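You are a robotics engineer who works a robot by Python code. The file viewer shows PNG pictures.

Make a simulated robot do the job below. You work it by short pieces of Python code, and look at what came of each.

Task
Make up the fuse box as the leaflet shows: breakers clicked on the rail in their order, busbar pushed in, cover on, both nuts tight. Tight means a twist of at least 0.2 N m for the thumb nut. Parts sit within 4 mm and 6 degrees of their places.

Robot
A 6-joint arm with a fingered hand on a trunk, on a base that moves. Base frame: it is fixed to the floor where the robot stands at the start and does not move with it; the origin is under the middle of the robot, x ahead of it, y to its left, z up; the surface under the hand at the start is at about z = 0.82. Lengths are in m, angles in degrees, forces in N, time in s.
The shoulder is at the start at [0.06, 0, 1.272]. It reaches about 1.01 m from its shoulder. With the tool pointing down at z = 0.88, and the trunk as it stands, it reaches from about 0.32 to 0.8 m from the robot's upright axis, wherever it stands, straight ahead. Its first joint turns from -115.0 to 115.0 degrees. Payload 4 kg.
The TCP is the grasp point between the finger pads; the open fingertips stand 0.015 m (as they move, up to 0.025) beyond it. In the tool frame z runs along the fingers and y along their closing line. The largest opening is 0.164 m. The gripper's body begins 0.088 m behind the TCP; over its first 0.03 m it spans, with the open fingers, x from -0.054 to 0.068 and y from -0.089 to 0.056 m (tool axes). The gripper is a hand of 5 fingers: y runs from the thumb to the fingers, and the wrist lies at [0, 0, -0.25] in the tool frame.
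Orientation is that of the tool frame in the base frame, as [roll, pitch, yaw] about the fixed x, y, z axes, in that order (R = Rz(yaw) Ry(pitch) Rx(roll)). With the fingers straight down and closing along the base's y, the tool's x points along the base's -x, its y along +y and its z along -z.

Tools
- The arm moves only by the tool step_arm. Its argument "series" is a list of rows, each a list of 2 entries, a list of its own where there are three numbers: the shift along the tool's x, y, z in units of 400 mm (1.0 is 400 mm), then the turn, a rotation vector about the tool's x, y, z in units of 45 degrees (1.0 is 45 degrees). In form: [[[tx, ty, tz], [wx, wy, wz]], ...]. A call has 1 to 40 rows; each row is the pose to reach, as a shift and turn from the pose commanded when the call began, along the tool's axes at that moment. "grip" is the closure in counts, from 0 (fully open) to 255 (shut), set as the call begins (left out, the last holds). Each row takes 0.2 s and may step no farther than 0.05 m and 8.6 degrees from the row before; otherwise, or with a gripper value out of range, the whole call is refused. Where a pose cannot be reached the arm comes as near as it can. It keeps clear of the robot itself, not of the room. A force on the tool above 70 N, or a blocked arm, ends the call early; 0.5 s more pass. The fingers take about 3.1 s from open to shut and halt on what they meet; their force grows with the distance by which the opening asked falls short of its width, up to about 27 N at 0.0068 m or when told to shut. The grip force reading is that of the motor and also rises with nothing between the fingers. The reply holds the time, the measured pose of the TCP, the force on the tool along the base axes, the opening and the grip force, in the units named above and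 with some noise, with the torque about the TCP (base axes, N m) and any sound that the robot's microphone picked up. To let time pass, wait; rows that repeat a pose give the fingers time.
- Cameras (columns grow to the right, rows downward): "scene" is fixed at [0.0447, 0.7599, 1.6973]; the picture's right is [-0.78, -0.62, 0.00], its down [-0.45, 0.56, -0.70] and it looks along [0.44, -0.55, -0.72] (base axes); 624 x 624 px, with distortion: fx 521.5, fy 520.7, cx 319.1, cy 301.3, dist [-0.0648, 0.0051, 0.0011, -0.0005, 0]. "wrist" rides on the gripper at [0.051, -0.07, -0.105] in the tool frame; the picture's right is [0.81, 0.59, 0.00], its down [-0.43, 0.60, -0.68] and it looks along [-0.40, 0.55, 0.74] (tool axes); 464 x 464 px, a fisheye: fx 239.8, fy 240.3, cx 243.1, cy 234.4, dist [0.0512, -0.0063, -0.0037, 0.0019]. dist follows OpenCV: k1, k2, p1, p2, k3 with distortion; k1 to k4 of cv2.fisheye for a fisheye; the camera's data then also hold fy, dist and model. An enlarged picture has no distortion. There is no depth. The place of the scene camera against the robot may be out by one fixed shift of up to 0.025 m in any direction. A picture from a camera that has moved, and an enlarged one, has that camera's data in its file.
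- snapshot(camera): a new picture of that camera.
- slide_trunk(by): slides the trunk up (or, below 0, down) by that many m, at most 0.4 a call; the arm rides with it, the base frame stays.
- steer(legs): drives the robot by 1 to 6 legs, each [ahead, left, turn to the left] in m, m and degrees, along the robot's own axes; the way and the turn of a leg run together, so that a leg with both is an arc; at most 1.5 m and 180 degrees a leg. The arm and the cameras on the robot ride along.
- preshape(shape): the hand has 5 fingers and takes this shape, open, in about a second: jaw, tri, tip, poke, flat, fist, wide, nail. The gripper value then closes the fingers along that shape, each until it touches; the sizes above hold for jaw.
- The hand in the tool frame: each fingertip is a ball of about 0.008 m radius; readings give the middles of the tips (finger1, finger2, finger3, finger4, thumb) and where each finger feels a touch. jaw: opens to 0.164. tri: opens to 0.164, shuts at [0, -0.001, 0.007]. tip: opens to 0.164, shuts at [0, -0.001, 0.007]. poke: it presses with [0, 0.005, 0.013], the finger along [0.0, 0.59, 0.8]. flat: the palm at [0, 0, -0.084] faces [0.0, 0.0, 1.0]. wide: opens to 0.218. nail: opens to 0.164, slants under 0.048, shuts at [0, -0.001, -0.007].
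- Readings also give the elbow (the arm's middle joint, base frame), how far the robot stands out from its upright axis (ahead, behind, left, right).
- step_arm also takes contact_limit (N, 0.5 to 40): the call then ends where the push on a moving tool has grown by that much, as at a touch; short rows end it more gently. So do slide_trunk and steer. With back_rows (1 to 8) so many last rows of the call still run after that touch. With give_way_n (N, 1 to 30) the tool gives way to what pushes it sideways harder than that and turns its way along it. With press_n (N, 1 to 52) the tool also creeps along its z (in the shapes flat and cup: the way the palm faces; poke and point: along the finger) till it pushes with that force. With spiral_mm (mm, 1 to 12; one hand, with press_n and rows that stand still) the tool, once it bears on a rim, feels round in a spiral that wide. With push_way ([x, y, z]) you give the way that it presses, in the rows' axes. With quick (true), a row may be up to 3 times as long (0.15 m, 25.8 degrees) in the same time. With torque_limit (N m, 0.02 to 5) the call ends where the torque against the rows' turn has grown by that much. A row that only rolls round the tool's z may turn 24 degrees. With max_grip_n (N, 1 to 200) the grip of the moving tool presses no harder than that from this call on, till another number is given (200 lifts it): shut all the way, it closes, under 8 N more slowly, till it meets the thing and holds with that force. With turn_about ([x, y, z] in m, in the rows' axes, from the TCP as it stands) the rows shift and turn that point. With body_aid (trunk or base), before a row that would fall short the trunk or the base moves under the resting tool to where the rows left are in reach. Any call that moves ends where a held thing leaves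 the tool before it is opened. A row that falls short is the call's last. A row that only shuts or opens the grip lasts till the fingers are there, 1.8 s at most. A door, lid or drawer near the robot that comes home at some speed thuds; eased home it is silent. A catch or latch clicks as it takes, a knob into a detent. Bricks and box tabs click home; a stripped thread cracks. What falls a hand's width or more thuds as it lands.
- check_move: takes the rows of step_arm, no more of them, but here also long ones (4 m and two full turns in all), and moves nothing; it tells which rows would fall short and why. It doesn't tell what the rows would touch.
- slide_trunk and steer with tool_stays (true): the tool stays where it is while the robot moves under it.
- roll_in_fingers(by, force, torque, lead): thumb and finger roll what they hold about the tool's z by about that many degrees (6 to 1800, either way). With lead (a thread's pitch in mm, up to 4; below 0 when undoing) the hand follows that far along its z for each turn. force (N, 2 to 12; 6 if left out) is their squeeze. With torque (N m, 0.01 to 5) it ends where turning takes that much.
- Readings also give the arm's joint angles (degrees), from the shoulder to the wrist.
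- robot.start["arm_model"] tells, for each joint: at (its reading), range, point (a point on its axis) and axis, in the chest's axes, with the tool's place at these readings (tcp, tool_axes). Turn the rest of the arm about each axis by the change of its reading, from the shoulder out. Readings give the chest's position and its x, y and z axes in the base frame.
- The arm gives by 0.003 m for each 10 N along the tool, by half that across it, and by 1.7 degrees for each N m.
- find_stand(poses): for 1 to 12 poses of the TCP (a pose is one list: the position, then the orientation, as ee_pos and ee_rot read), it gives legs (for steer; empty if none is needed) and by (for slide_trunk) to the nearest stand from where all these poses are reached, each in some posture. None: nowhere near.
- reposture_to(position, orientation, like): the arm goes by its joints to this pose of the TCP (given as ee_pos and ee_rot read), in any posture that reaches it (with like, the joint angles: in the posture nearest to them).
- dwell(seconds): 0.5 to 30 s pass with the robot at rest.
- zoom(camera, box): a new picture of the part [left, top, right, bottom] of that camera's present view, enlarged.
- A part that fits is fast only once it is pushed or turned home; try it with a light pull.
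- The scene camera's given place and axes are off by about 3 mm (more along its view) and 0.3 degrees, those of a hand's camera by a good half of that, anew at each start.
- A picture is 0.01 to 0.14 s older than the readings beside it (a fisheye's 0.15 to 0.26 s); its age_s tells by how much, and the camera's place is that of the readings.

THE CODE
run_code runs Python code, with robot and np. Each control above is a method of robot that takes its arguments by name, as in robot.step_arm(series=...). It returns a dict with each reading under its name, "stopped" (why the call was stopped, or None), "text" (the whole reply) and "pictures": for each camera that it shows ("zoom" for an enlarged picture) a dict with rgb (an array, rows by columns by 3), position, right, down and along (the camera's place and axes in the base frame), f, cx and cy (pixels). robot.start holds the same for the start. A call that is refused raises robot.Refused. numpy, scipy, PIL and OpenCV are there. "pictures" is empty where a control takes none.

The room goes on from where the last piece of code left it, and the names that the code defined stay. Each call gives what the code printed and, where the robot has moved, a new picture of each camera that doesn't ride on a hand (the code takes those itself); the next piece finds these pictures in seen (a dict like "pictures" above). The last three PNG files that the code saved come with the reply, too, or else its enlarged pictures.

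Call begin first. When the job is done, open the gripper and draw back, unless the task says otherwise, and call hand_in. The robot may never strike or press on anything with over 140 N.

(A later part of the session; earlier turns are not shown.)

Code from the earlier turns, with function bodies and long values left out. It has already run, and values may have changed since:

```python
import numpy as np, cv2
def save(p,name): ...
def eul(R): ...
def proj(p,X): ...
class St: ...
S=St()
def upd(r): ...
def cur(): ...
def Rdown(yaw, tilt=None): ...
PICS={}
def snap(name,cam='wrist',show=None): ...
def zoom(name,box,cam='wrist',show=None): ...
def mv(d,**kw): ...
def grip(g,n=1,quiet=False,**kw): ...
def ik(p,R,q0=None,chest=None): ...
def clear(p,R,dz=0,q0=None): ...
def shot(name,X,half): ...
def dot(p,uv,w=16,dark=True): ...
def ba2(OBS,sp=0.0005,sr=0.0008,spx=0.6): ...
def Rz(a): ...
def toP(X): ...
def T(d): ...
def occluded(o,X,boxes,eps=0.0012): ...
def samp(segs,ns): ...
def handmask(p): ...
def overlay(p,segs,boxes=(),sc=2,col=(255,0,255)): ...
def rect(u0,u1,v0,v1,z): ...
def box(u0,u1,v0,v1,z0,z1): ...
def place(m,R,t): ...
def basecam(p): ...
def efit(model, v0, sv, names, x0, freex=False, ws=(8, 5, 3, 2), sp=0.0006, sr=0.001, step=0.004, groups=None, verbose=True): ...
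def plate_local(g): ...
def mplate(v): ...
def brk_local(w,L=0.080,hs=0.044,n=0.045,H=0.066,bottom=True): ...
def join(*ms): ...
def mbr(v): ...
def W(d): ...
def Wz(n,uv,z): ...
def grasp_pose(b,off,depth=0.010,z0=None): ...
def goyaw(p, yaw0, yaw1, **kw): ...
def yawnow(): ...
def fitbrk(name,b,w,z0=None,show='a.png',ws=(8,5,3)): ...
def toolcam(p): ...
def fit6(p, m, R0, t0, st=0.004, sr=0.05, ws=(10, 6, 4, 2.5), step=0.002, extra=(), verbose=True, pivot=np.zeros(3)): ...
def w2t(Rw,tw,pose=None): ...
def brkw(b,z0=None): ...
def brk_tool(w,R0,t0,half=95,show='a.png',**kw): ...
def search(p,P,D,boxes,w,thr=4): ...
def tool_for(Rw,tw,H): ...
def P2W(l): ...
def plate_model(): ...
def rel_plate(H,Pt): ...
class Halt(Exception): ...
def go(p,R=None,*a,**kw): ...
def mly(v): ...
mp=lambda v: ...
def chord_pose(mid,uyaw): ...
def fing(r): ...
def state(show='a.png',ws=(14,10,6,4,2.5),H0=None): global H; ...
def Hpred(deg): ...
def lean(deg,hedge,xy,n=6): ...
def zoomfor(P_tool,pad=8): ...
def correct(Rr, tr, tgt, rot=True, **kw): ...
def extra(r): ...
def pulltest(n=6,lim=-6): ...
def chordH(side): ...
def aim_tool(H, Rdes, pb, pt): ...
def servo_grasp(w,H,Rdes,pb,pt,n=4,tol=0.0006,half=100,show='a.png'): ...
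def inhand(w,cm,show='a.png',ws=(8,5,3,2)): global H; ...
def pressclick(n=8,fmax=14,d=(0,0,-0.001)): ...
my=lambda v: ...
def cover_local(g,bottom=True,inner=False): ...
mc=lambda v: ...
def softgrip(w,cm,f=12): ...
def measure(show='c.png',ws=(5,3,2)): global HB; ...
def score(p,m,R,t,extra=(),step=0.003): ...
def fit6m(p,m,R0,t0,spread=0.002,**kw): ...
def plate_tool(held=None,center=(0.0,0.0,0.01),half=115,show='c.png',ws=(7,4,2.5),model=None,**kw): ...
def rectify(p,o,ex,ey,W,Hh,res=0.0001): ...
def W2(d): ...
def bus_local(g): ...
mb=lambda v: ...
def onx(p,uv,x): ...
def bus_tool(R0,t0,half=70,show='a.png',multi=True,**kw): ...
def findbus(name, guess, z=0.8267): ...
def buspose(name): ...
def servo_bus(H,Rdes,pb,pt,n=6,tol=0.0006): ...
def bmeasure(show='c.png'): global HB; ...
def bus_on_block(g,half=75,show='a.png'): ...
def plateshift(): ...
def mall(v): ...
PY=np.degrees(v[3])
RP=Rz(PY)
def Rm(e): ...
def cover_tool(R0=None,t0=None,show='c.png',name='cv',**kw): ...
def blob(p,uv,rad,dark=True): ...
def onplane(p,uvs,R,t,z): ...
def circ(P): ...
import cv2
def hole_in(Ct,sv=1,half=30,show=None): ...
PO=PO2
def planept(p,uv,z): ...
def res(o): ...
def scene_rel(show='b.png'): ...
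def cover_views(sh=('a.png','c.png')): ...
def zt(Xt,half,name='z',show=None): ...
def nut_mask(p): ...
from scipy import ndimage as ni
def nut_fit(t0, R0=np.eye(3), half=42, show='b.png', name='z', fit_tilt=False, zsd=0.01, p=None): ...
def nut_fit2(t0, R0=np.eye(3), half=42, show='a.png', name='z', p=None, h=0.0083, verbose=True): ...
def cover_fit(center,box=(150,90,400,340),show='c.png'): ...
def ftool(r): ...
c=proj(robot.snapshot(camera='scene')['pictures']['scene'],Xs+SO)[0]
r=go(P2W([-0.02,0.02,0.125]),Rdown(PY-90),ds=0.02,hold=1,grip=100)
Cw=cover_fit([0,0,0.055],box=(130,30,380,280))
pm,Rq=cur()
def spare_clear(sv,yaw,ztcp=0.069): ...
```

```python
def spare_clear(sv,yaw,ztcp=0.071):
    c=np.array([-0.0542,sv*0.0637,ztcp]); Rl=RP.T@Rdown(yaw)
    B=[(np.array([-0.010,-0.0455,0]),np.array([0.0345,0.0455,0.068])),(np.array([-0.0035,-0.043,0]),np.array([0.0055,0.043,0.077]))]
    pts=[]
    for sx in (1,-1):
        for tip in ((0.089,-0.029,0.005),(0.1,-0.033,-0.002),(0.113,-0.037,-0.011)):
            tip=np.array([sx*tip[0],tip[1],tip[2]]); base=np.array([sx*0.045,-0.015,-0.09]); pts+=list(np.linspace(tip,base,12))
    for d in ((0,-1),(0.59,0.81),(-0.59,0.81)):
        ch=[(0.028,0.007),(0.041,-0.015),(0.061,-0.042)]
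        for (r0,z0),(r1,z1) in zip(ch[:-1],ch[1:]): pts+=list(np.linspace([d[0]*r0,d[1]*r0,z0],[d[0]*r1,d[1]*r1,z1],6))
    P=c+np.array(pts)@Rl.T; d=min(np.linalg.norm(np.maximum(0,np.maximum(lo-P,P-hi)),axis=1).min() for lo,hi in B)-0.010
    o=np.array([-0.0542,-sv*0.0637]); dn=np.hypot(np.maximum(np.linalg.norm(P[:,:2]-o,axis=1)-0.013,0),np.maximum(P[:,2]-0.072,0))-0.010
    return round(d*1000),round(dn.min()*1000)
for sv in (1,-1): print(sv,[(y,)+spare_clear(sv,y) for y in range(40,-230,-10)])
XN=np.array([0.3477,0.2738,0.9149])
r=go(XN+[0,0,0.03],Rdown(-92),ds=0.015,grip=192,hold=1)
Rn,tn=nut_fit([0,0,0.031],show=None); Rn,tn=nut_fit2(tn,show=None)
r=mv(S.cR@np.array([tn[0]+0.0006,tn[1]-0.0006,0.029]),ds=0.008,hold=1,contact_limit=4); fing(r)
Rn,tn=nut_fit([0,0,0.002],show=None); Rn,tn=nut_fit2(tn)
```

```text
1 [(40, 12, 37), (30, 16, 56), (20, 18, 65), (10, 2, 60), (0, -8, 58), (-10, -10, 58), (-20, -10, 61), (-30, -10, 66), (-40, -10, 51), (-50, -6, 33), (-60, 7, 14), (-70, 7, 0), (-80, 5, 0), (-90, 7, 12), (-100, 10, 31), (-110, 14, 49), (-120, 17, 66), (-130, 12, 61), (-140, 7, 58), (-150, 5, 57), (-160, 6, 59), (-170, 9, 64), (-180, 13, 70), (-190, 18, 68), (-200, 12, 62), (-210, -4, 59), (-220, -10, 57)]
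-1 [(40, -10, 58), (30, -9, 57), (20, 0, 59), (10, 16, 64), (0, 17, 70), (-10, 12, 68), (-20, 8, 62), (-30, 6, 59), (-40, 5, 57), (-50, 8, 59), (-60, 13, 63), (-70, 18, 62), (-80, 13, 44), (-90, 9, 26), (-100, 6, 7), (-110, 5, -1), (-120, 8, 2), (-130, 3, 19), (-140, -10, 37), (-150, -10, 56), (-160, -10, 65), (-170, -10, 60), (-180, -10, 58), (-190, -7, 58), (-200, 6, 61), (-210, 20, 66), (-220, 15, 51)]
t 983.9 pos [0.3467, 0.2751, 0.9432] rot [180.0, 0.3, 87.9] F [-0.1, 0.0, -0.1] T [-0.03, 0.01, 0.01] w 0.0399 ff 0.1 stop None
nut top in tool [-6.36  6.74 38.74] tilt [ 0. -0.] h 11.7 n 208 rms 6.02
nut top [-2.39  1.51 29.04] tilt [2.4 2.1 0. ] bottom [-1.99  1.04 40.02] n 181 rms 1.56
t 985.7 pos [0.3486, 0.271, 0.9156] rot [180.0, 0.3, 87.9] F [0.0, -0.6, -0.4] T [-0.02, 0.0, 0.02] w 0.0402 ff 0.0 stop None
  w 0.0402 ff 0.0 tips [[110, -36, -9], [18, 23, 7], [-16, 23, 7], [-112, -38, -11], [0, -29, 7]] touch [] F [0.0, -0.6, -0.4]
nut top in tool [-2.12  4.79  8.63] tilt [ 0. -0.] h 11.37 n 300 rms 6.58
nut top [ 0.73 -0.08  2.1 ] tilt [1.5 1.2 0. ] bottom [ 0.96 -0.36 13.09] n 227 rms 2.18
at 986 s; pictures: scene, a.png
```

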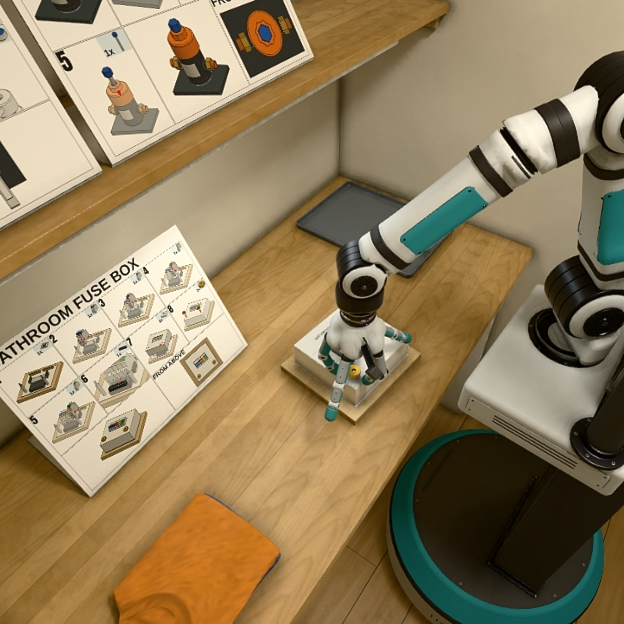

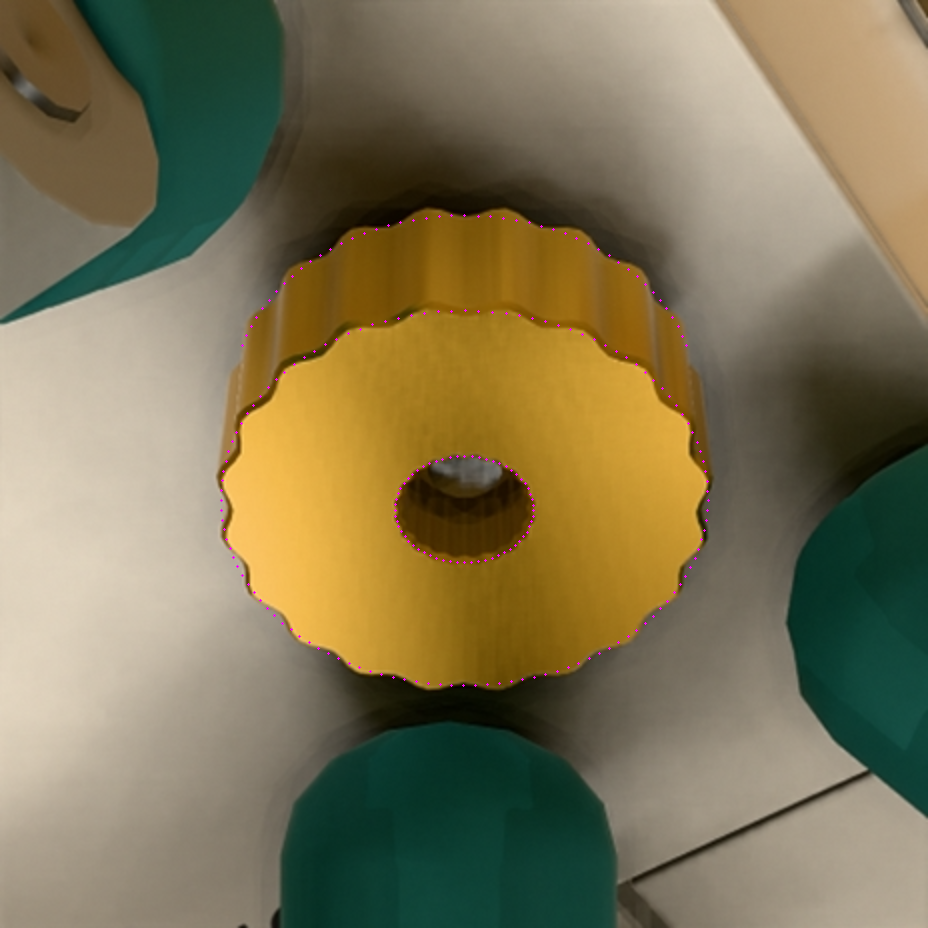

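```python
def touches(r): return [i for i,t in enumerate(r.get('touch') or []) if t is not None]
def stroke(y0,y1,f=6,tl=0.1,press=None,dz=0.0003,da=8):
    r=grip(255,n=3,quiet=True,max_grip_n=f); F0=r.get('mean force'); 
    kw={} if press is None else dict(press_n=press)
    p0=S.cp.copy()
    r=go(S.cp-[0,0,dz],Rdown(y1),da=da,gain=0,quiet=True,torque_limit=tl,**kw)
    print('  yaw',round((r['ee_rot'][2])%360-180,1),'pos',r['ee_pos'],'F0',F0,'F',r['ft_force'],'T',r['ft_torque'],'touch',touches(r),r['stopped'],extra(r))
    return r
def back(y0,p=None):
    r=grip(192,n=2,quiet=True,max_grip_n=200)
    return go(S.cp if p is None else p,Rdown(y0),da=8,gain=0,quiet=True,hold=1)
r=mv(S.cR@np.array([0.001,-0.0006,0.0]),hold=1,quiet=True); XN=S.cp.copy(); print(XN)
for k in range(2):
    r=stroke(-92,-194,press=2)
    st=r['stopped']
    r=back(-92,np.r_[XN[:2],min(S.cp[2]+0.0006,XN[2])]); 
    Rn,tn=nut_fit2(np.array([0,0.0005,0.002]),h=0.0086,show='ab'[k]+'.png'); print('top z',r['ee_pos'][2]-tn[2])
    if st: break
```

```text
[0.3477 0.2733 0.9154]
  yaw 166.0 pos [0.3479, 0.2732, 0.9119] F0 [0.15, -0.21, -0.08] F [-0.2, 0.7, 1.0] T [-0.01, 0.01, 0.03] touch [1, 2, 4] None []
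nut top [-0.24  1.54  0.59] tilt [1.4 1.1 0. ] bottom [-0.04  1.28 11.59] n 213 rms 1.86
top z 0.9133096939178423
  yaw 165.8 pos [0.3482, 0.2724, 0.9122] F0 [-0.04, -0.39, 0.18] F [1.6, 1.3, 2.6] T [0.06, -0.03, 0.03] touch [1, 2, 4] None []
nut top [-0.62  2.62  5.31] tilt [-16.8 -16.5   0. ] bottom [-3.69  5.76 15.39] n 163 rms 3.32
top z 0.9063938268117537
at 1005 s; pictures: scene, a.png, b.png
```

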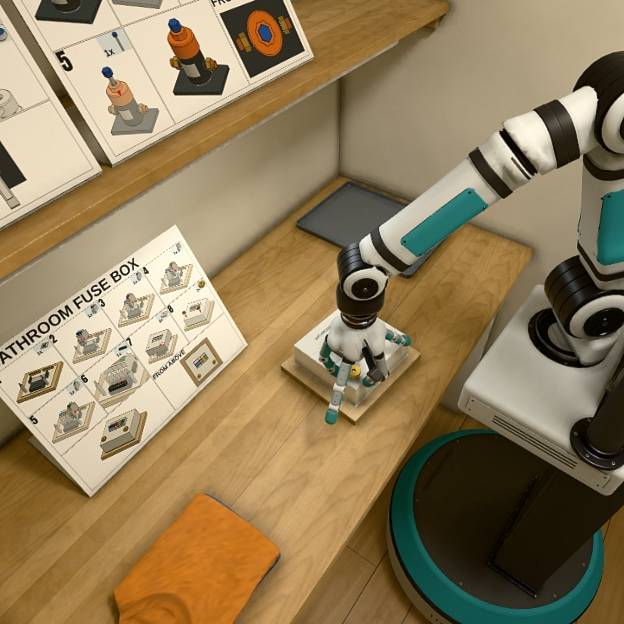

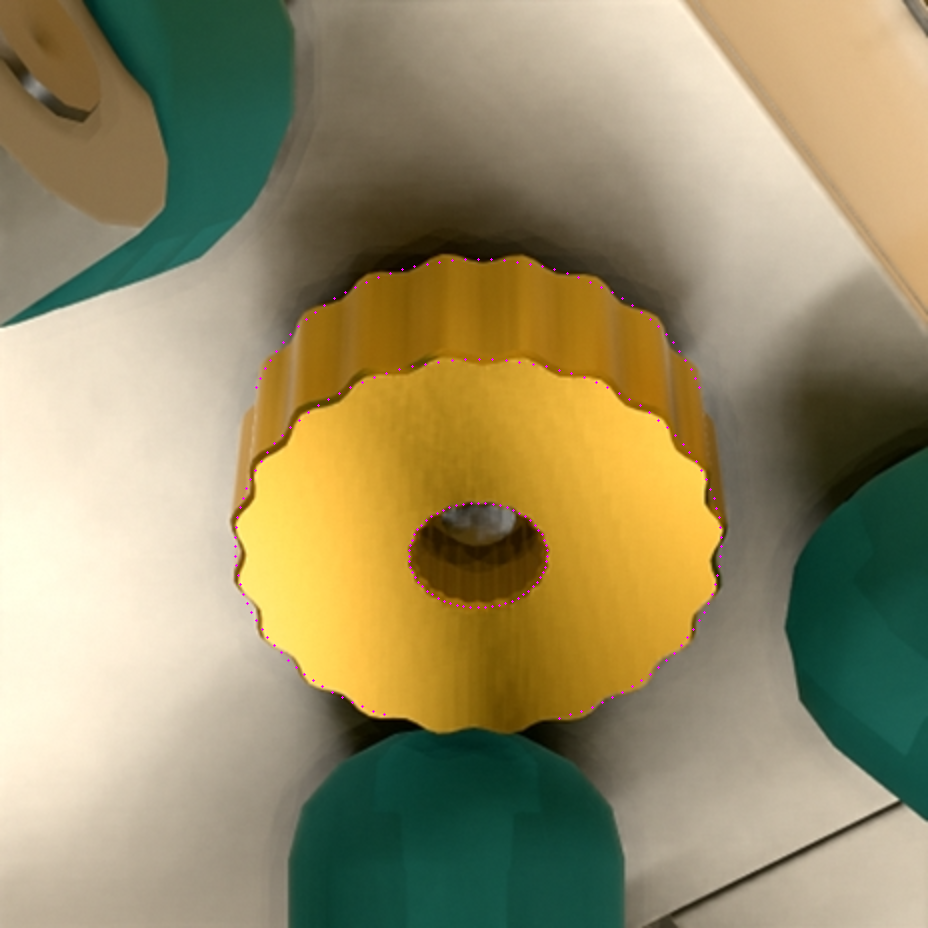

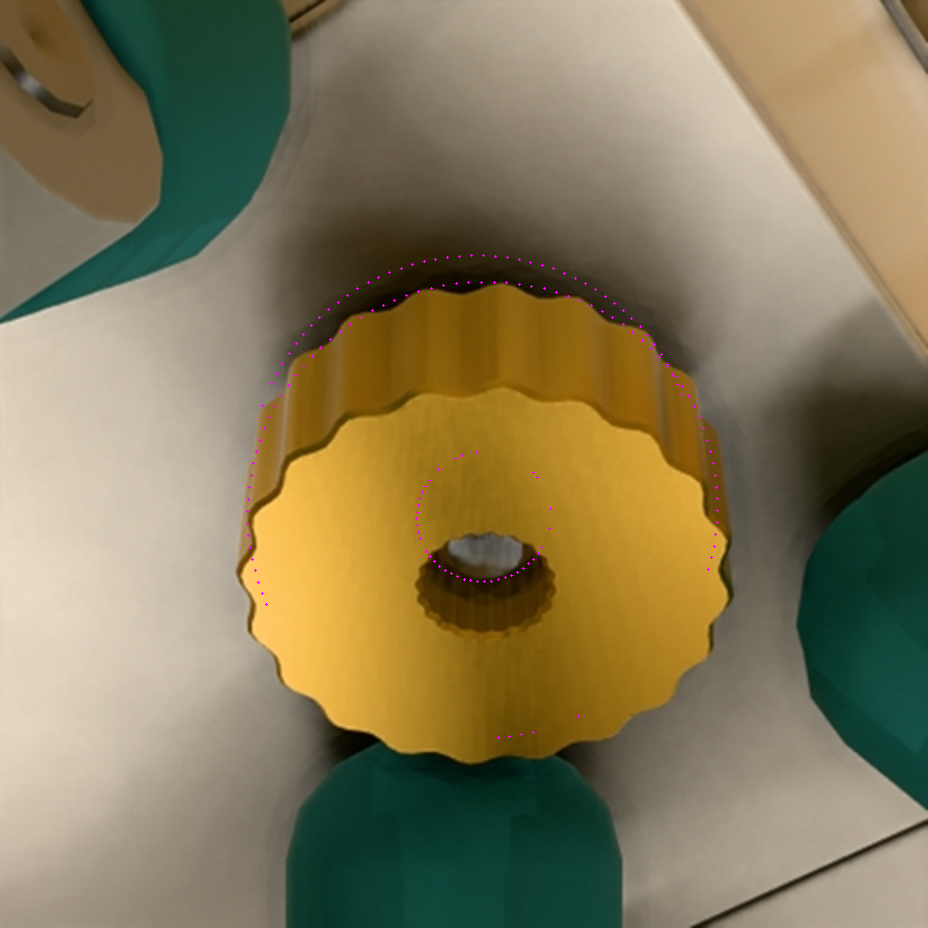

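```python
def nut_loc(zt0=0.002,show='a.png',xy=(0,0.0005)):
    p=zt(np.array([xy[0],xy[1],zt0+0.004]),42,'z'); im=ni.gaussian_filter(np.asarray(p['rgb']).astype(float),(1,1,0))
    y=(im[...,0]-im[...,2]>0.5*im[...,0])&(im[...,0]>70); lab,n=ni.label(y); k=1+np.argmax(ni.sum(y,lab,range(1,n+1))); y=ni.binary_fill_holes(lab==k)
    # the bore: a small disc that differs from the ring of top face around it
    yy,xx=np.mgrid[-50:51,-50:51]; s=0.137/np.linalg.norm(np.array([0,0,zt0])-p['position']); rr=np.hypot(xx/(34*s),yy/(26*s))
    K=((rr>1.08)&(rr<1.4))/((rr>1.08)&(rr<1.4)).sum()-((rr>0.7)&(rr<0.95))/((rr>0.7)&(rr<0.95)).sum()
    sc=cv2.filter2D(im[...,0]-im[...,2],-1,K)*ni.binary_erosion(y,iterations=45); v,u=np.unravel_index(sc.argmax(),sc.shape)
    return nut_fit2(planept(p,(u,v),zt0),p=p,h=0.0087,show=show)
Rn,tn=nut_loc(-0.001,show=None)
w=S.cR@np.array([tn[0]+0.0006,tn[1]-0.0007,0]); w[2]=0
r=mv(w+[0,0,0.002],hold=1)
for i in range(7):
    r=mv([0,0,-0.0007],hold=2,quiet=True); print(round(S.cp[2],4),r['ee_pos'],r['mean force'],touches(r))
    if r['mean force'][2]>1.0: break
r=mv([0,0,0.0018],hold=1); XN=S.cp.copy(); print(XN)
Rn,tn=nut_loc(0.001)
```

```text
nut top [-0.73  2.91 -0.24] tilt [1.4 0.8 0. ] bottom [-0.58  2.64 10.75] n 208 rms 1.9
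t 1005.9 pos [0.3502, 0.2728, 0.9146] rot [-179.8, 0.1, 88.0] F [-0.7, 0.1, 0.0] T [-0.03, -0.01, 0.05] w 0.0415 ff 0.0 stop None
0.9133 [0.3502, 0.273, 0.9144] [-0.34, 0.51, -0.37] []
0.9126 [0.3505, 0.2728, 0.9146] [-0.14, 0.35, -0.25] []
0.9119 [0.3505, 0.2728, 0.9146] [-0.09, 0.06, 0.14] []
0.9112 [0.3508, 0.2728, 0.9126] [-0.01, 0.29, 0.1] []
0.9105 [0.3502, 0.2726, 0.9133] [-0.1, 0.03, 0.24] []
0.9098 [0.3508, 0.2723, 0.9109] [-0.39, -0.42, 0.07] [2]
0.9091 [0.3511, 0.272, 0.9106] [-0.01, 0.01, 1.75] [1, 2]
t 1011.5 pos [0.3506, 0.2739, 0.9124] rot [-179.8, 0.1, 88.0] F [-0.5, -0.7, 0.5] T [0.05, -0.01, -0.04] w 0.0411 ff 0.1 stop None
[0.3499 0.2731 0.9109]
nut top [-1.81 -0.93 -0.69] tilt [1.  0.8 0. ] bottom [-1.67 -1.13 10.31] n 215 rms 1.86
at 1012 s; pictures: scene, a.png
```

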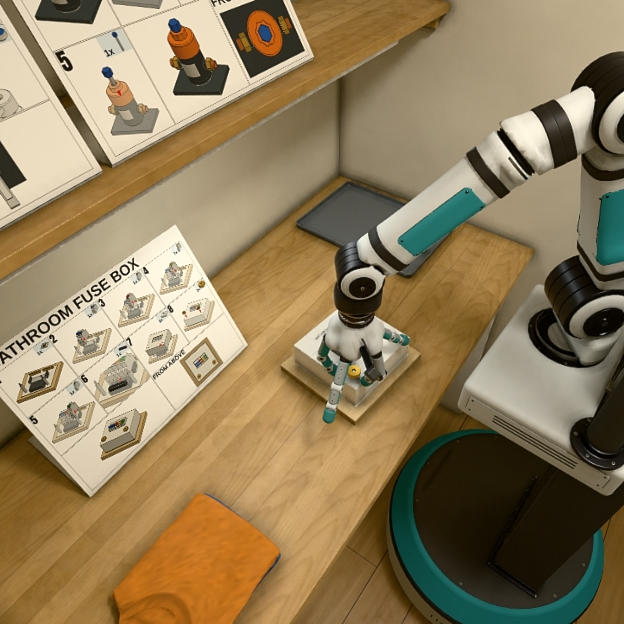

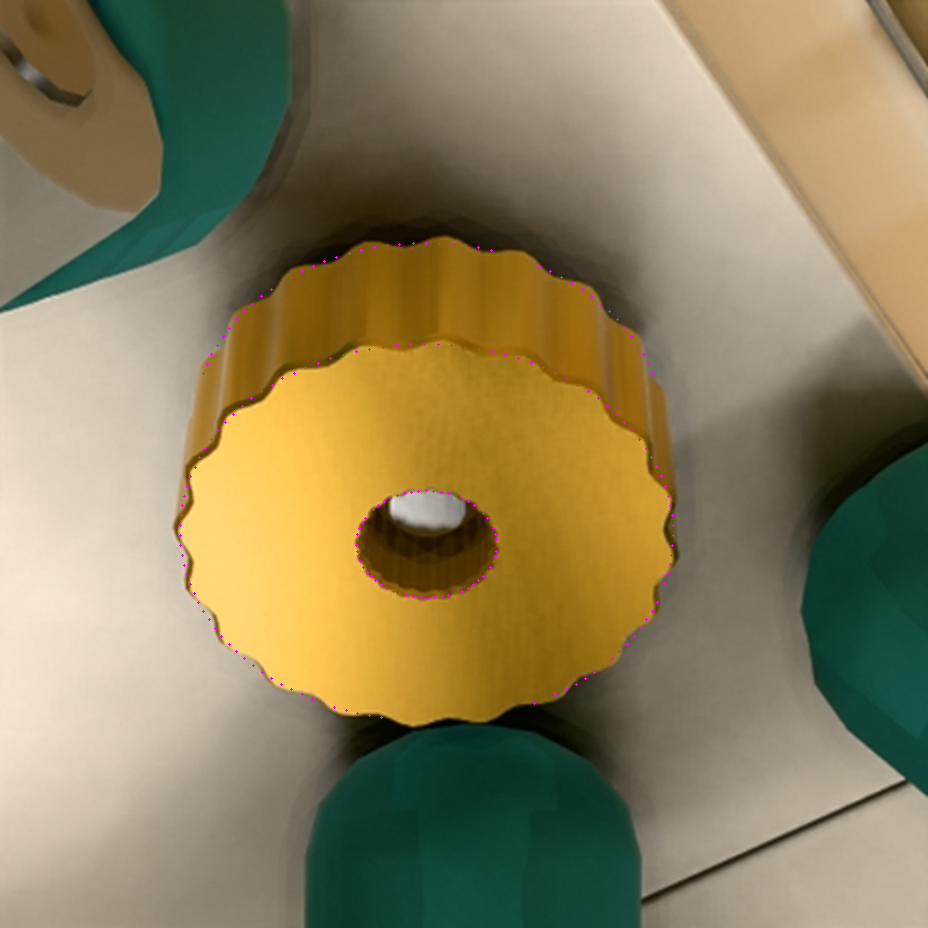

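```python
def rundown(n,y0,y1,zmeas,tl=0.1):
    global XN,tn
    for k in range(n):
        r=stroke(y0,y1,tl=tl,dz=0.0003)
        if r['stopped'] or extra(r) or set(touches(r))-{1,2,4}: return r
        r=back(y0,XN)
        Rn,tn=nut_loc(float(np.clip(tn[2],-0.003,0.006)),show='a.png')
        w=S.cR@np.array([tn[0]+0.0006,tn[1]-0.0007,0]); w[2]=0.5*(zmeas-r['ee_pos'][2]); XN=XN+np.clip(0.5*w,-0.001,0.001)
        print(k,'top z',round(r['ee_pos'][2]-tn[2],4))
    return None
w=S.cR@np.array([-0.0007,-0.0008,-0.0005]); r=mv(w,hold=1,quiet=True); XN=S.cp.copy()
r=rundown(6,-92,-194,0.9128)
```

```text
yaw 165.9 pos [0.3502, 0.2732, 0.9121] F0 [0.49, -0.23, 0.13] F [-0.7, -3.6, -0.4] T [-0.07, -0.01, 0.06] touch [1, 2, 4] None []
nut top [-0.78  0.54 -0.02] tilt [1.  0.9 0. ] bottom [-0.6   0.34 10.98] n 213 rms 1.94
0 top z 0.9132
  yaw 166.0 pos [0.3484, 0.2725, 0.9115] F0 [0.08, -0.09, 0.14] F [-0.7, -1.4, 0.8] T [-0.02, 0.01, -0.02] touch [1, 2, 4] None []
nut top [-0.78  1.33  0.25] tilt [1.3 1.2 0. ] bottom [-0.56  1.08 11.25] n 213 rms 1.94
1 top z 0.912
  yaw 165.9 pos [0.3488, 0.2723, 0.912] F0 [0.37, -0.39, 0.08] F [-1.7, 3.1, 0.2] T [0.01, 0.0, 0.02] touch [1, 2, 4] None []
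nut top [-0.54 -0.49 -0.4 ] tilt [1.4 0.7 0. ] bottom [-0.4  -0.76 10.6 ] n 215 rms 2.0
2 top z 0.9127
  yaw 165.9 pos [0.349, 0.2729, 0.9117] F0 [-0.69, 0.09, 0.63] F [0.0, 3.5, 0.5] T [0.05, -0.02, 0.02] touch [1, 2, 4] None []
nut top [-0.45  0.83  0.86] tilt [1.6 0.7 0. ] bottom [-0.31  0.53 11.85] n 215 rms 1.94
3 top z 0.9115
  yaw 165.7 pos [0.3485, 0.273, 0.9114] F0 [0.66, -0.35, 0.32] F [-0.8, 0.5, 0.3] T [-0.02, -0.01, 0.04] touch [1, 2, 4] None []
nut top [-1.19  1.23  1.1 ] tilt [1.5 0.9 0. ] bottom [-1.03  0.94 12.09] n 214 rms 2.06
4 top z 0.9112
  yaw 166.2 pos [0.349, 0.273, 0.9122] F0 [-0.1, -0.05, 0.12] F [0.5, 1.7, 0.5] T [0.06, 0.01, 0.0] touch [1, 2, 4] None []
nut top [-0.19  0.59  2.31] tilt [1.3 0.9 0. ] bottom [-0.02  0.34 13.31] n 227 rms 2.02
5 top z 0.9112
at 1071 s; pictures: scene, a.png
```

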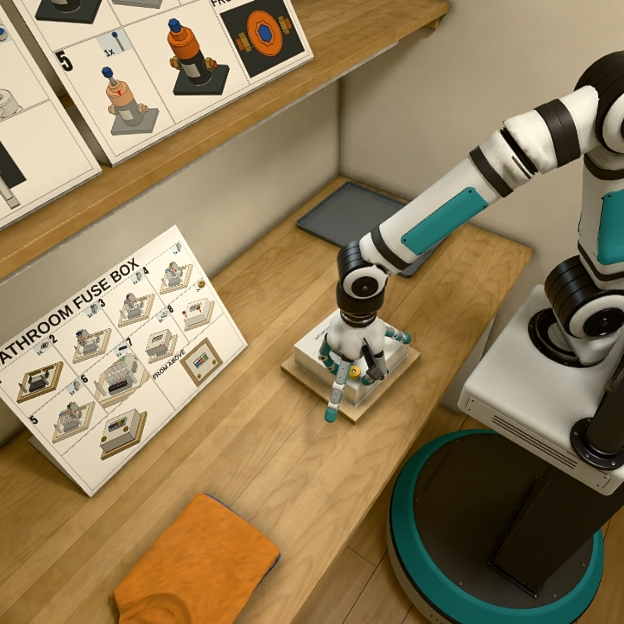

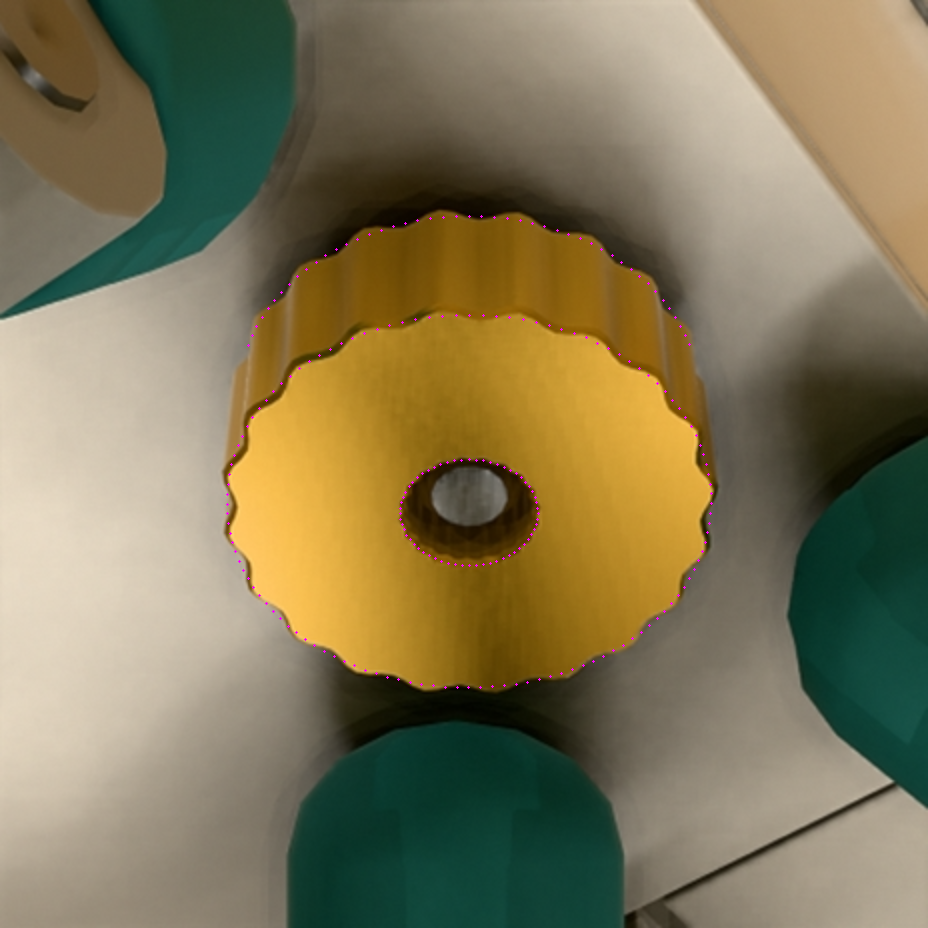

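```python
r=rundown(10,-92,-194,0.9122)
zoom('sc',[c[0]-25,c[1]-25,c[0]+25,c[1]+25],'scene','c.png');
```

```text
yaw 166.1 pos [0.3483, 0.2734, 0.9124] F0 [0.75, -0.09, 0.41] F [-2.0, -2.2, -0.3] T [-0.02, 0.04, 0.01] touch [1, 2, 4] None []
nut top [-0.58  0.56  1.47] tilt [1.5 0.8 0. ] bottom [-0.43  0.28 12.47] n 218 rms 2.16
0 top z 0.9111
  yaw 165.7 pos [0.3496, 0.274, 0.9132] F0 [0.48, -0.04, 0.27] F [-1.6, -3.3, 1.3] T [-0.07, 0.02, 0.0] touch [1, 2, 4] None []
nut top [-0.64  1.15  2.16] tilt [1.3 0.6 0. ] bottom [-0.53  0.91 13.16] n 222 rms 2.12
1 top z 0.9111
  yaw 165.9 pos [0.3489, 0.2723, 0.913] F0 [1.37, 0.62, 0.47] F [0.9, -1.0, -0.6] T [0.01, -0.04, 0.02] touch [1, 2, 4] None []
nut top [-0.53  0.22  2.09] tilt [1.4 0.6 0. ] bottom [-0.42 -0.06 13.09] n 227 rms 1.98
2 top z 0.9102
  yaw 166.1 pos [0.3495, 0.2738, 0.9121] F0 [0.49, 0.27, 0.35] F [1.1, -1.9, 0.0] T [0.03, -0.01, 0.04] touch [1, 2, 4] None []
nut top [-0.22  0.64  1.89] tilt [1.1 0.9 0. ] bottom [-0.04  0.43 12.89] n 219 rms 1.9
3 top z 0.9109
  yaw 166.1 pos [0.3503, 0.2715, 0.9119] F0 [-0.04, -0.38, 1.25] F [-1.4, 1.2, -0.2] T [0.0, 0.0, 0.02] touch [1, 2, 4] None []
nut top [-1.22  1.01  2.66] tilt [1.4 0.7 0. ] bottom [-1.09  0.74 13.66] n 221 rms 1.82
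4 top z 0.9097
  yaw 166.2 pos [0.3506, 0.272, 0.9116] F0 [0.06, 0.3, 0.28] F [1.6, -1.6, -1.0] T [0.0, 0.02, 0.08] touch [1, 2, 4] None []
nut top [ 0.1  -0.41  2.86] tilt [1.4 0.2 0. ] bottom [ 0.15 -0.67 13.86] n 227 rms 1.78
5 top z 0.9103
  yaw -170.9 pos [0.3496, 0.2719, 0.9129] F0 [0.03, -0.2, 0.02] F [0.0, 0.4, -0.6] T [0.06, 0.0, 0.14] touch [1, 2, 4] stopped in row 11: the torque grew by the amount asked; the commanded pose is now the measured one []
at 1135 s; pictures: scene, a.png, c.png
```

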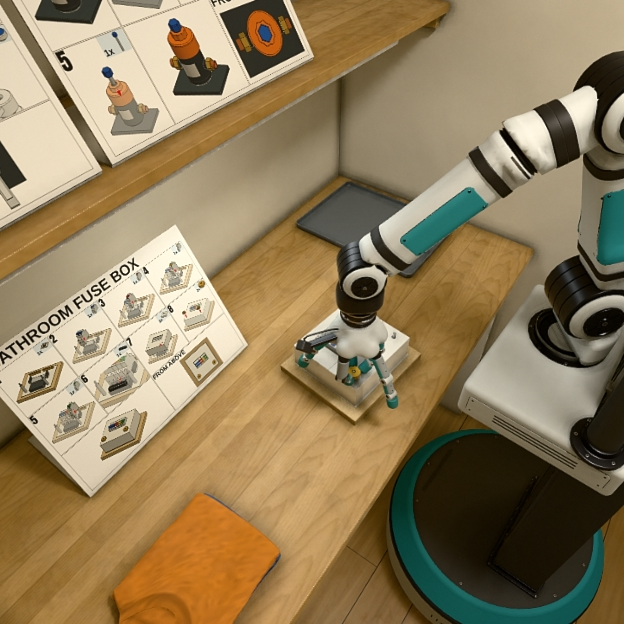

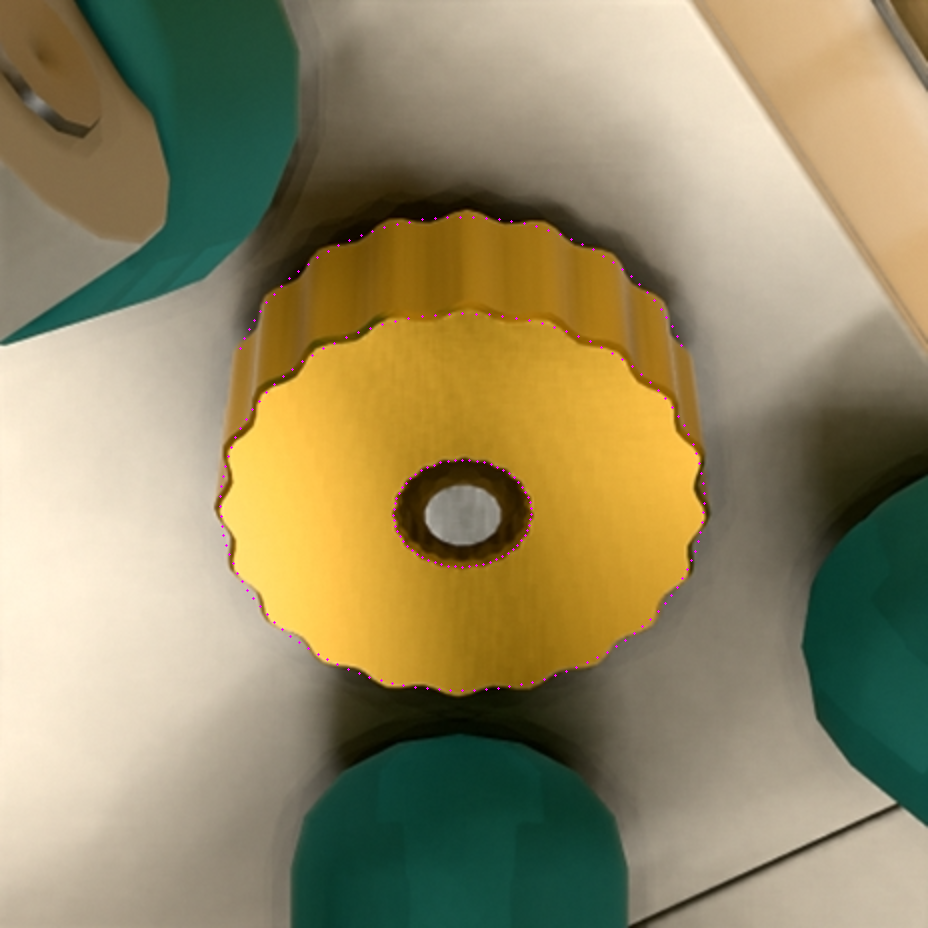

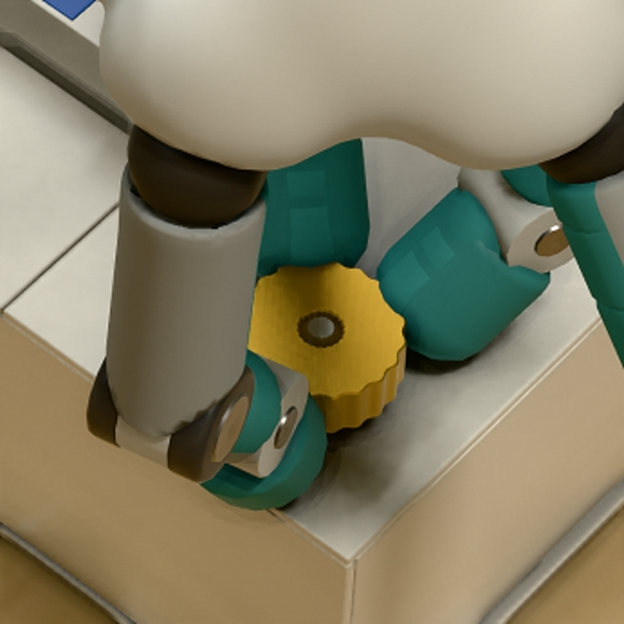

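```python
def torq(n=4):
    T=[];F=[]
    for i in range(n):
        r=upd(robot.step_arm(series=[[[0,0,0],[0,0,0]]])); T.append(r['ft_torque']); F.append(r['ft_force'])
    return np.mean(T,0),np.mean(F,0),r
def tighten(y0,y1,target=0.32,f=18,step=4):
    T0,F0,r=torq(5); print('free',T0.round(3),F0.round(1))
    r=grip(255,n=3,quiet=True,max_grip_n=6); r=grip(255,n=3,quiet=True,max_grip_n=f); fing(r)
    T,F,r=torq(3); print('gripped',(T-T0).round(3),F.round(1))
    y=y0
    while y-step>=y1:
        y-=step; r=go(S.cp,Rdown(y),da=1.0,gain=0,quiet=True); ex=extra(r); t1=r['ft_torque'][2]
        T,F,r=torq(3); tz=(3*T[2]+t1)/4-T0[2]; print(y,'meas yaw',round(r['ee_rot'][2]%360-180,1),'Tz',round(tz,3),'first',t1,'F',F.round(1),touches(r),r['finger_force'],ex+extra(r))
        if tz>=target or ex or extra(r) or r['stopped']: break
    return y,tz
r=back(-100,XN); Rn,tn=nut_loc(0.003)
w=S.cR@np.array([tn[0]+0.0006,tn[1]-0.0007,0]); w[2]=0; r=mv(0.6*w,hold=1); fing(r)
y,tz=tighten(-100,-150)
Rn,tn=nut_loc(0.003,show='b.png')
```

```text
nut top [-0.39  1.75  1.81] tilt [0.8 0.8 0. ] bottom [-0.23  1.59 12.81] n 220 rms 2.08
t 1139.4 pos [0.349, 0.2729, 0.9124] rot [179.9, 0.0, 79.8] F [-0.4, 0.0, 2.2] T [-0.04, -0.04, 0.04] w 0.0395 ff 0.0 stop None
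  w 0.0395 ff 0.0 tips [[112, -36, -10], [17, 24, 7], [-16, 22, 7], [-112, -37, -12], [0, -27, 7]] touch [None, [16, 22, 16], [-16, 22, 17], None, None] F [-0.4, 0.0, 2.2]
free [ 0.004 -0.034 -0.006] [-0.   0.   1.3]
  w 0.0237 ff 18.3 tips [[96, -31, 2], [11, 13, 6], [-10, 14, 6], [-93, -29, 4], [0, -18, 6]] touch [None, [7, 11, 7], [-8, 9, 6], None, [1, -13, 5]] F [1.15, -0.53, 0.36]
gripped [-0.001 -0.006  0.063] [ 1.2 -0.9 -0. ]
-104 meas yaw -103.9 Tz 0.136 first 0.13 F [-0.7  1.2  1.8] [1, 2, 4] 17.5 []
-108 meas yaw -108.0 Tz 0.171 first 0.17 F [ 1.  -2.3 -0.1] [1, 2, 4] 17.6 []
-112 meas yaw -112.1 Tz 0.138 first 0.12 F [ 1.6 -2.2  0.5] [1, 2, 4] 18.1 []
-116 meas yaw -116.3 Tz 0.076 first 0.06 F [ 1.9 -0.6 -0.3] [1, 2, 4] 17.6 []
-120 meas yaw -120.2 Tz 0.091 first 0.13 F [ 2.4  0.6 -0.1] [1, 2, 4] 17.8 []
-124 meas yaw -124.2 Tz 0.136 first 0.12 F [2.5 1.2 1.5] [1, 2, 4] 18.0 []
-128 meas yaw -128.2 Tz 0.184 first 0.17 F [ 4.5 -0.9  0. ] [1, 2, 4] 17.9 []
-132 meas yaw -131.9 Tz 0.196 first 0.19 F [3.2 0.6 0.2] [1, 2, 4] 17.8 []
-136 meas yaw -135.9 Tz 0.196 first 0.2 F [ 1.6 -1.3  2.4] [1, 2, 4] 17.6 []
-140 meas yaw -140.1 Tz 0.214 first 0.2 F [2.7 0.  2.4] [1, 2, 4] 18.1 []
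-144 meas yaw -144.0 Tz 0.191 first 0.2 F [ 1.7 -0.9  0. ] [1, 2, 4] 18.4 []
-148 meas yaw -147.8 Tz 0.221 first 0.25 F [ 0.8 -1.5  0.2] [1, 2, 4] 17.8 []
nut top [-1.54  1.02  2.49] tilt [ 6. -0.  0.] bottom [-1.55 -0.14 13.43] n 131 rms 2.54
at 1172 s; pictures: scene, a.png, b.png
```

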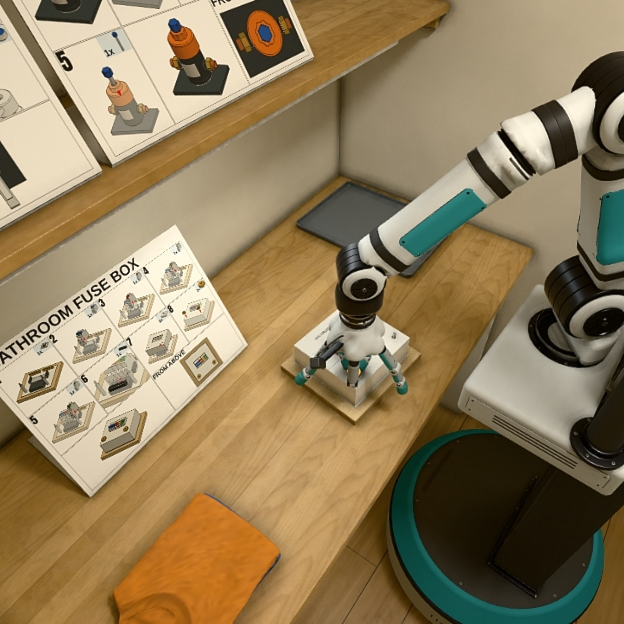

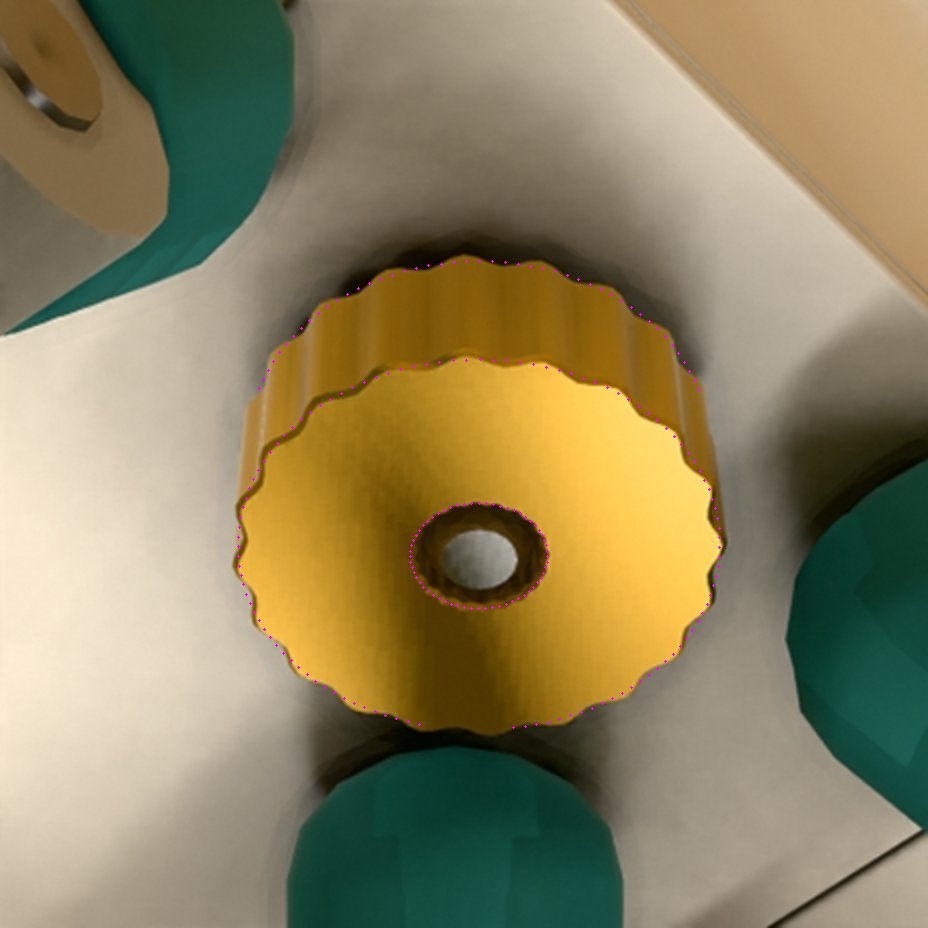

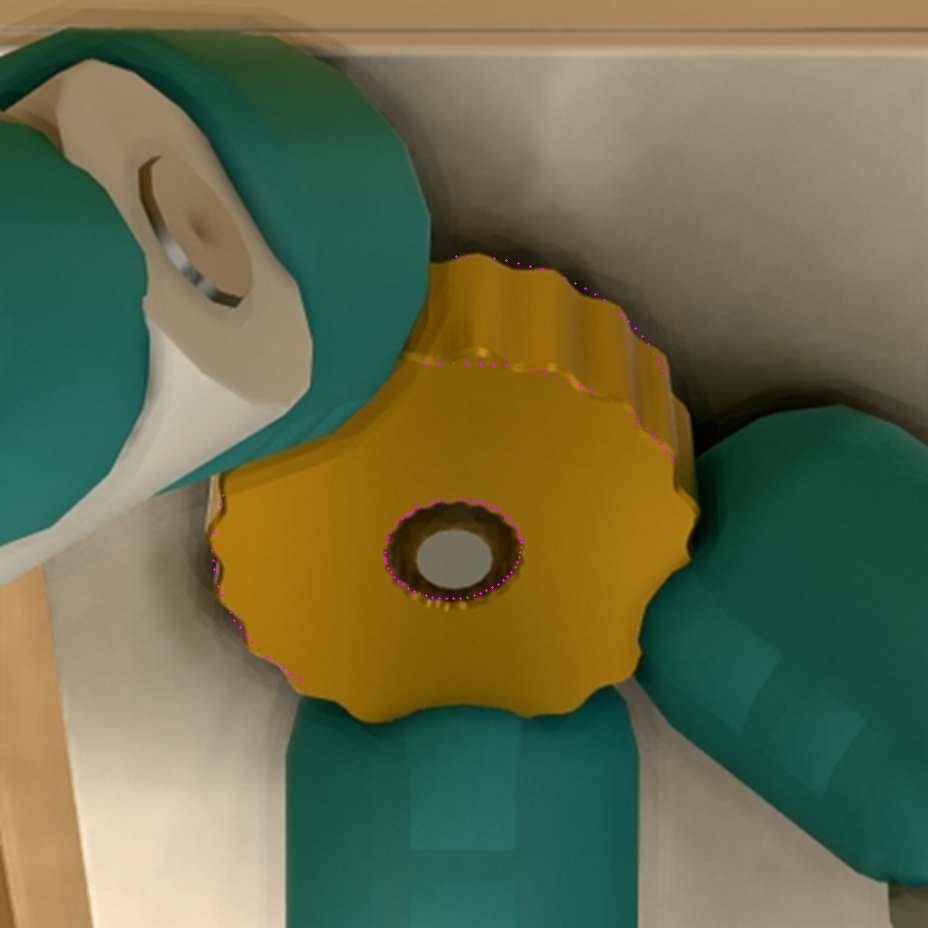

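```python
def knurl(tn=None,show=None):
    Rn_,t=nut_loc(0.0025,show=None) if tn is None else (None,tn)
    p=toolcam(PICS['z']); im=np.asarray(p['rgb']).astype(float); lg=np.log(ni.gaussian_filter(im,(0.8,0.8,0))+10)
    a0=np.arctan2(-0.07,0.051); A=a0+np.radians(np.arange(-8,50,0.5)); rs=np.arange(0.0118,0.0140,0.00005); rr=[]
    for a in A:
        uv=proj(p,t+np.c_[rs*np.cos(a),rs*np.sin(a),0*rs+0.0087]); v=np.stack([ni.map_coordinates(lg[...,c],[uv[:,1],uv[:,0]],order=1) for c in range(3)],-1)
        rr.append(rs[1+np.linalg.norm(v[2:]-v[:-2],axis=1).argmax()])
    rr=np.array(rr); X=np.c_[np.cos(20*A),np.sin(20*A),np.ones(len(A)),A-A.mean()]; s=np.linalg.lstsq(X,rr,rcond=None)[0]
    return (np.degrees(np.arctan2(s[1],s[0]))/20)%18,np.hypot(s[0],s[1])*1000
import io,contextlib
def q(f,*a,**k):
    with contextlib.redirect_stdout(io.StringIO()): return f(*a,**k)
print(q(knurl),q(knurl))
y=-148
for i in range(5):
    y-=3; r=go(S.cp,Rdown(y),da=1.0,gain=0,quiet=True); ex=extra(r); T,F,r=torq(3)
    print(y,round(r['ee_rot'][2]%360-180,1),'Tz',T[2].round(3),'F',F.round(1),'knurl',np.round(q(knurl),2),ex); save(PICS['z'],'abc'[i%3]+'.png')
    if T[2]>0.32: break
fing(r)
```

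```text
(np.float64(5.7242058611691755), np.float64(0.28931278398101207)) (np.float64(6.251907910369543), np.float64(0.3085225500315713))
-151 -151.0 Tz 0.193 F [ 2.8 -0.3  0.3] knurl [5.6  0.29] []
-154 -153.9 Tz 0.18 F [ 2.5  0.  -0.1] knurl [5.3 0.3] []
-157 -157.1 Tz 0.23 F [ 0.9 -1.4 -0.6] knurl [3.44 0.29] []
-160 -159.9 Tz 0.26 F [ 1.1 -2.3  2.6] knurl [2.06 0.3 ] []
-163 -163.0 Tz 0.297 F [1.2 1.3 2. ] knurl [17.83  0.3 ] []
  w 0.0238 ff 18.1 tips [[95, -31, 3], [11, 13, 6], [-9, 14, 5], [-89, -29, 5], [0, -18, 4]] touch [None, [7, 11, 7], [-7, 9, 4], None, [0, -13, 4]] F [0.9, 1.49, 3.02]
at 1181 s; pictures: scene, c.png, a.png, b.png
```

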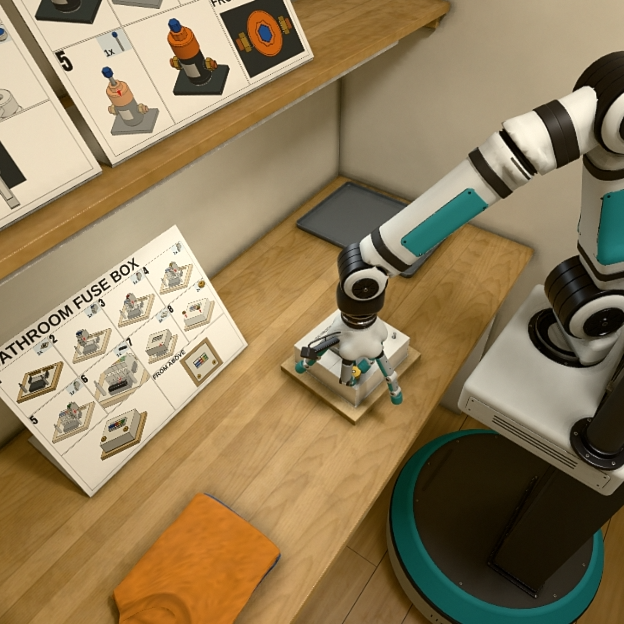

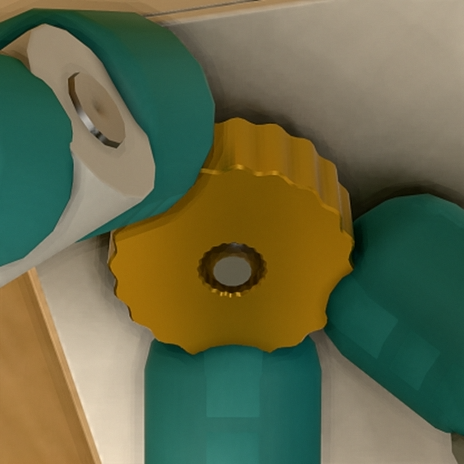

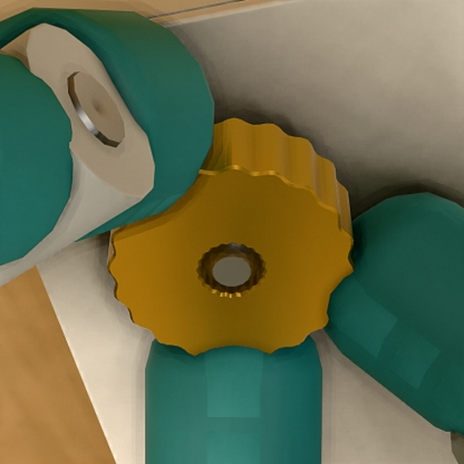

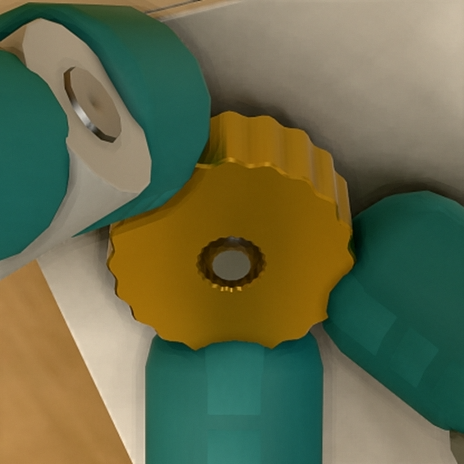

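```python
for i in range(6):
    y-=2.5; r=go(S.cp,Rdown(y),da=1.0,gain=0,quiet=True); ex=extra(r); T,F,r=torq(4)
    print(y,round(r['ee_rot'][2]%360-180,1),'Tz',T[2].round(3),'F',F.round(1),'knurl',np.round(q(knurl),2),ex,touches(r))
    if T[2]>0.34 or ex: break
fing(r); save(PICS['z'],'a.png')
```

```text
-165.5 -165.2 Tz 0.298 F [ 0.3 -2.4  0.4] knurl [0.31 0.29] [] [1, 2, 4]
-168.0 -168.0 Tz 0.305 F [ 2.8 -0.4  2. ] knurl [17.78  0.3 ] [] [1, 2, 4]
-170.5 -170.3 Tz 0.315 F [0.  0.1 2.3] knurl [0.18 0.29] [] [1, 2, 4]
-173.0 -172.8 Tz 0.248 F [ 1.2 -1.4  2.1] knurl [2.75 0.29] [] [1, 2, 4]
-175.5 -175.1 Tz 0.272 F [ 1.  -2.1  2.9] knurl [0.3  0.29] [] [1, 2, 4]
-178.0 -178.0 Tz 0.265 F [-0.3 -0.7 -0.4] knurl [0.64 0.29] [] [1, 2, 4]
  w 0.0237 ff 17.7 tips [[95, -31, 3], [10, 14, 6], [-10, 14, 7], [-89, -29, 5], [0, -18, 4]] touch [None, [7, 10, 6], [-8, 9, 7], None, [1, -14, 5]] F [0.0, -0.6, 0.5]
at 1194 s; pictures: scene, a.png
```

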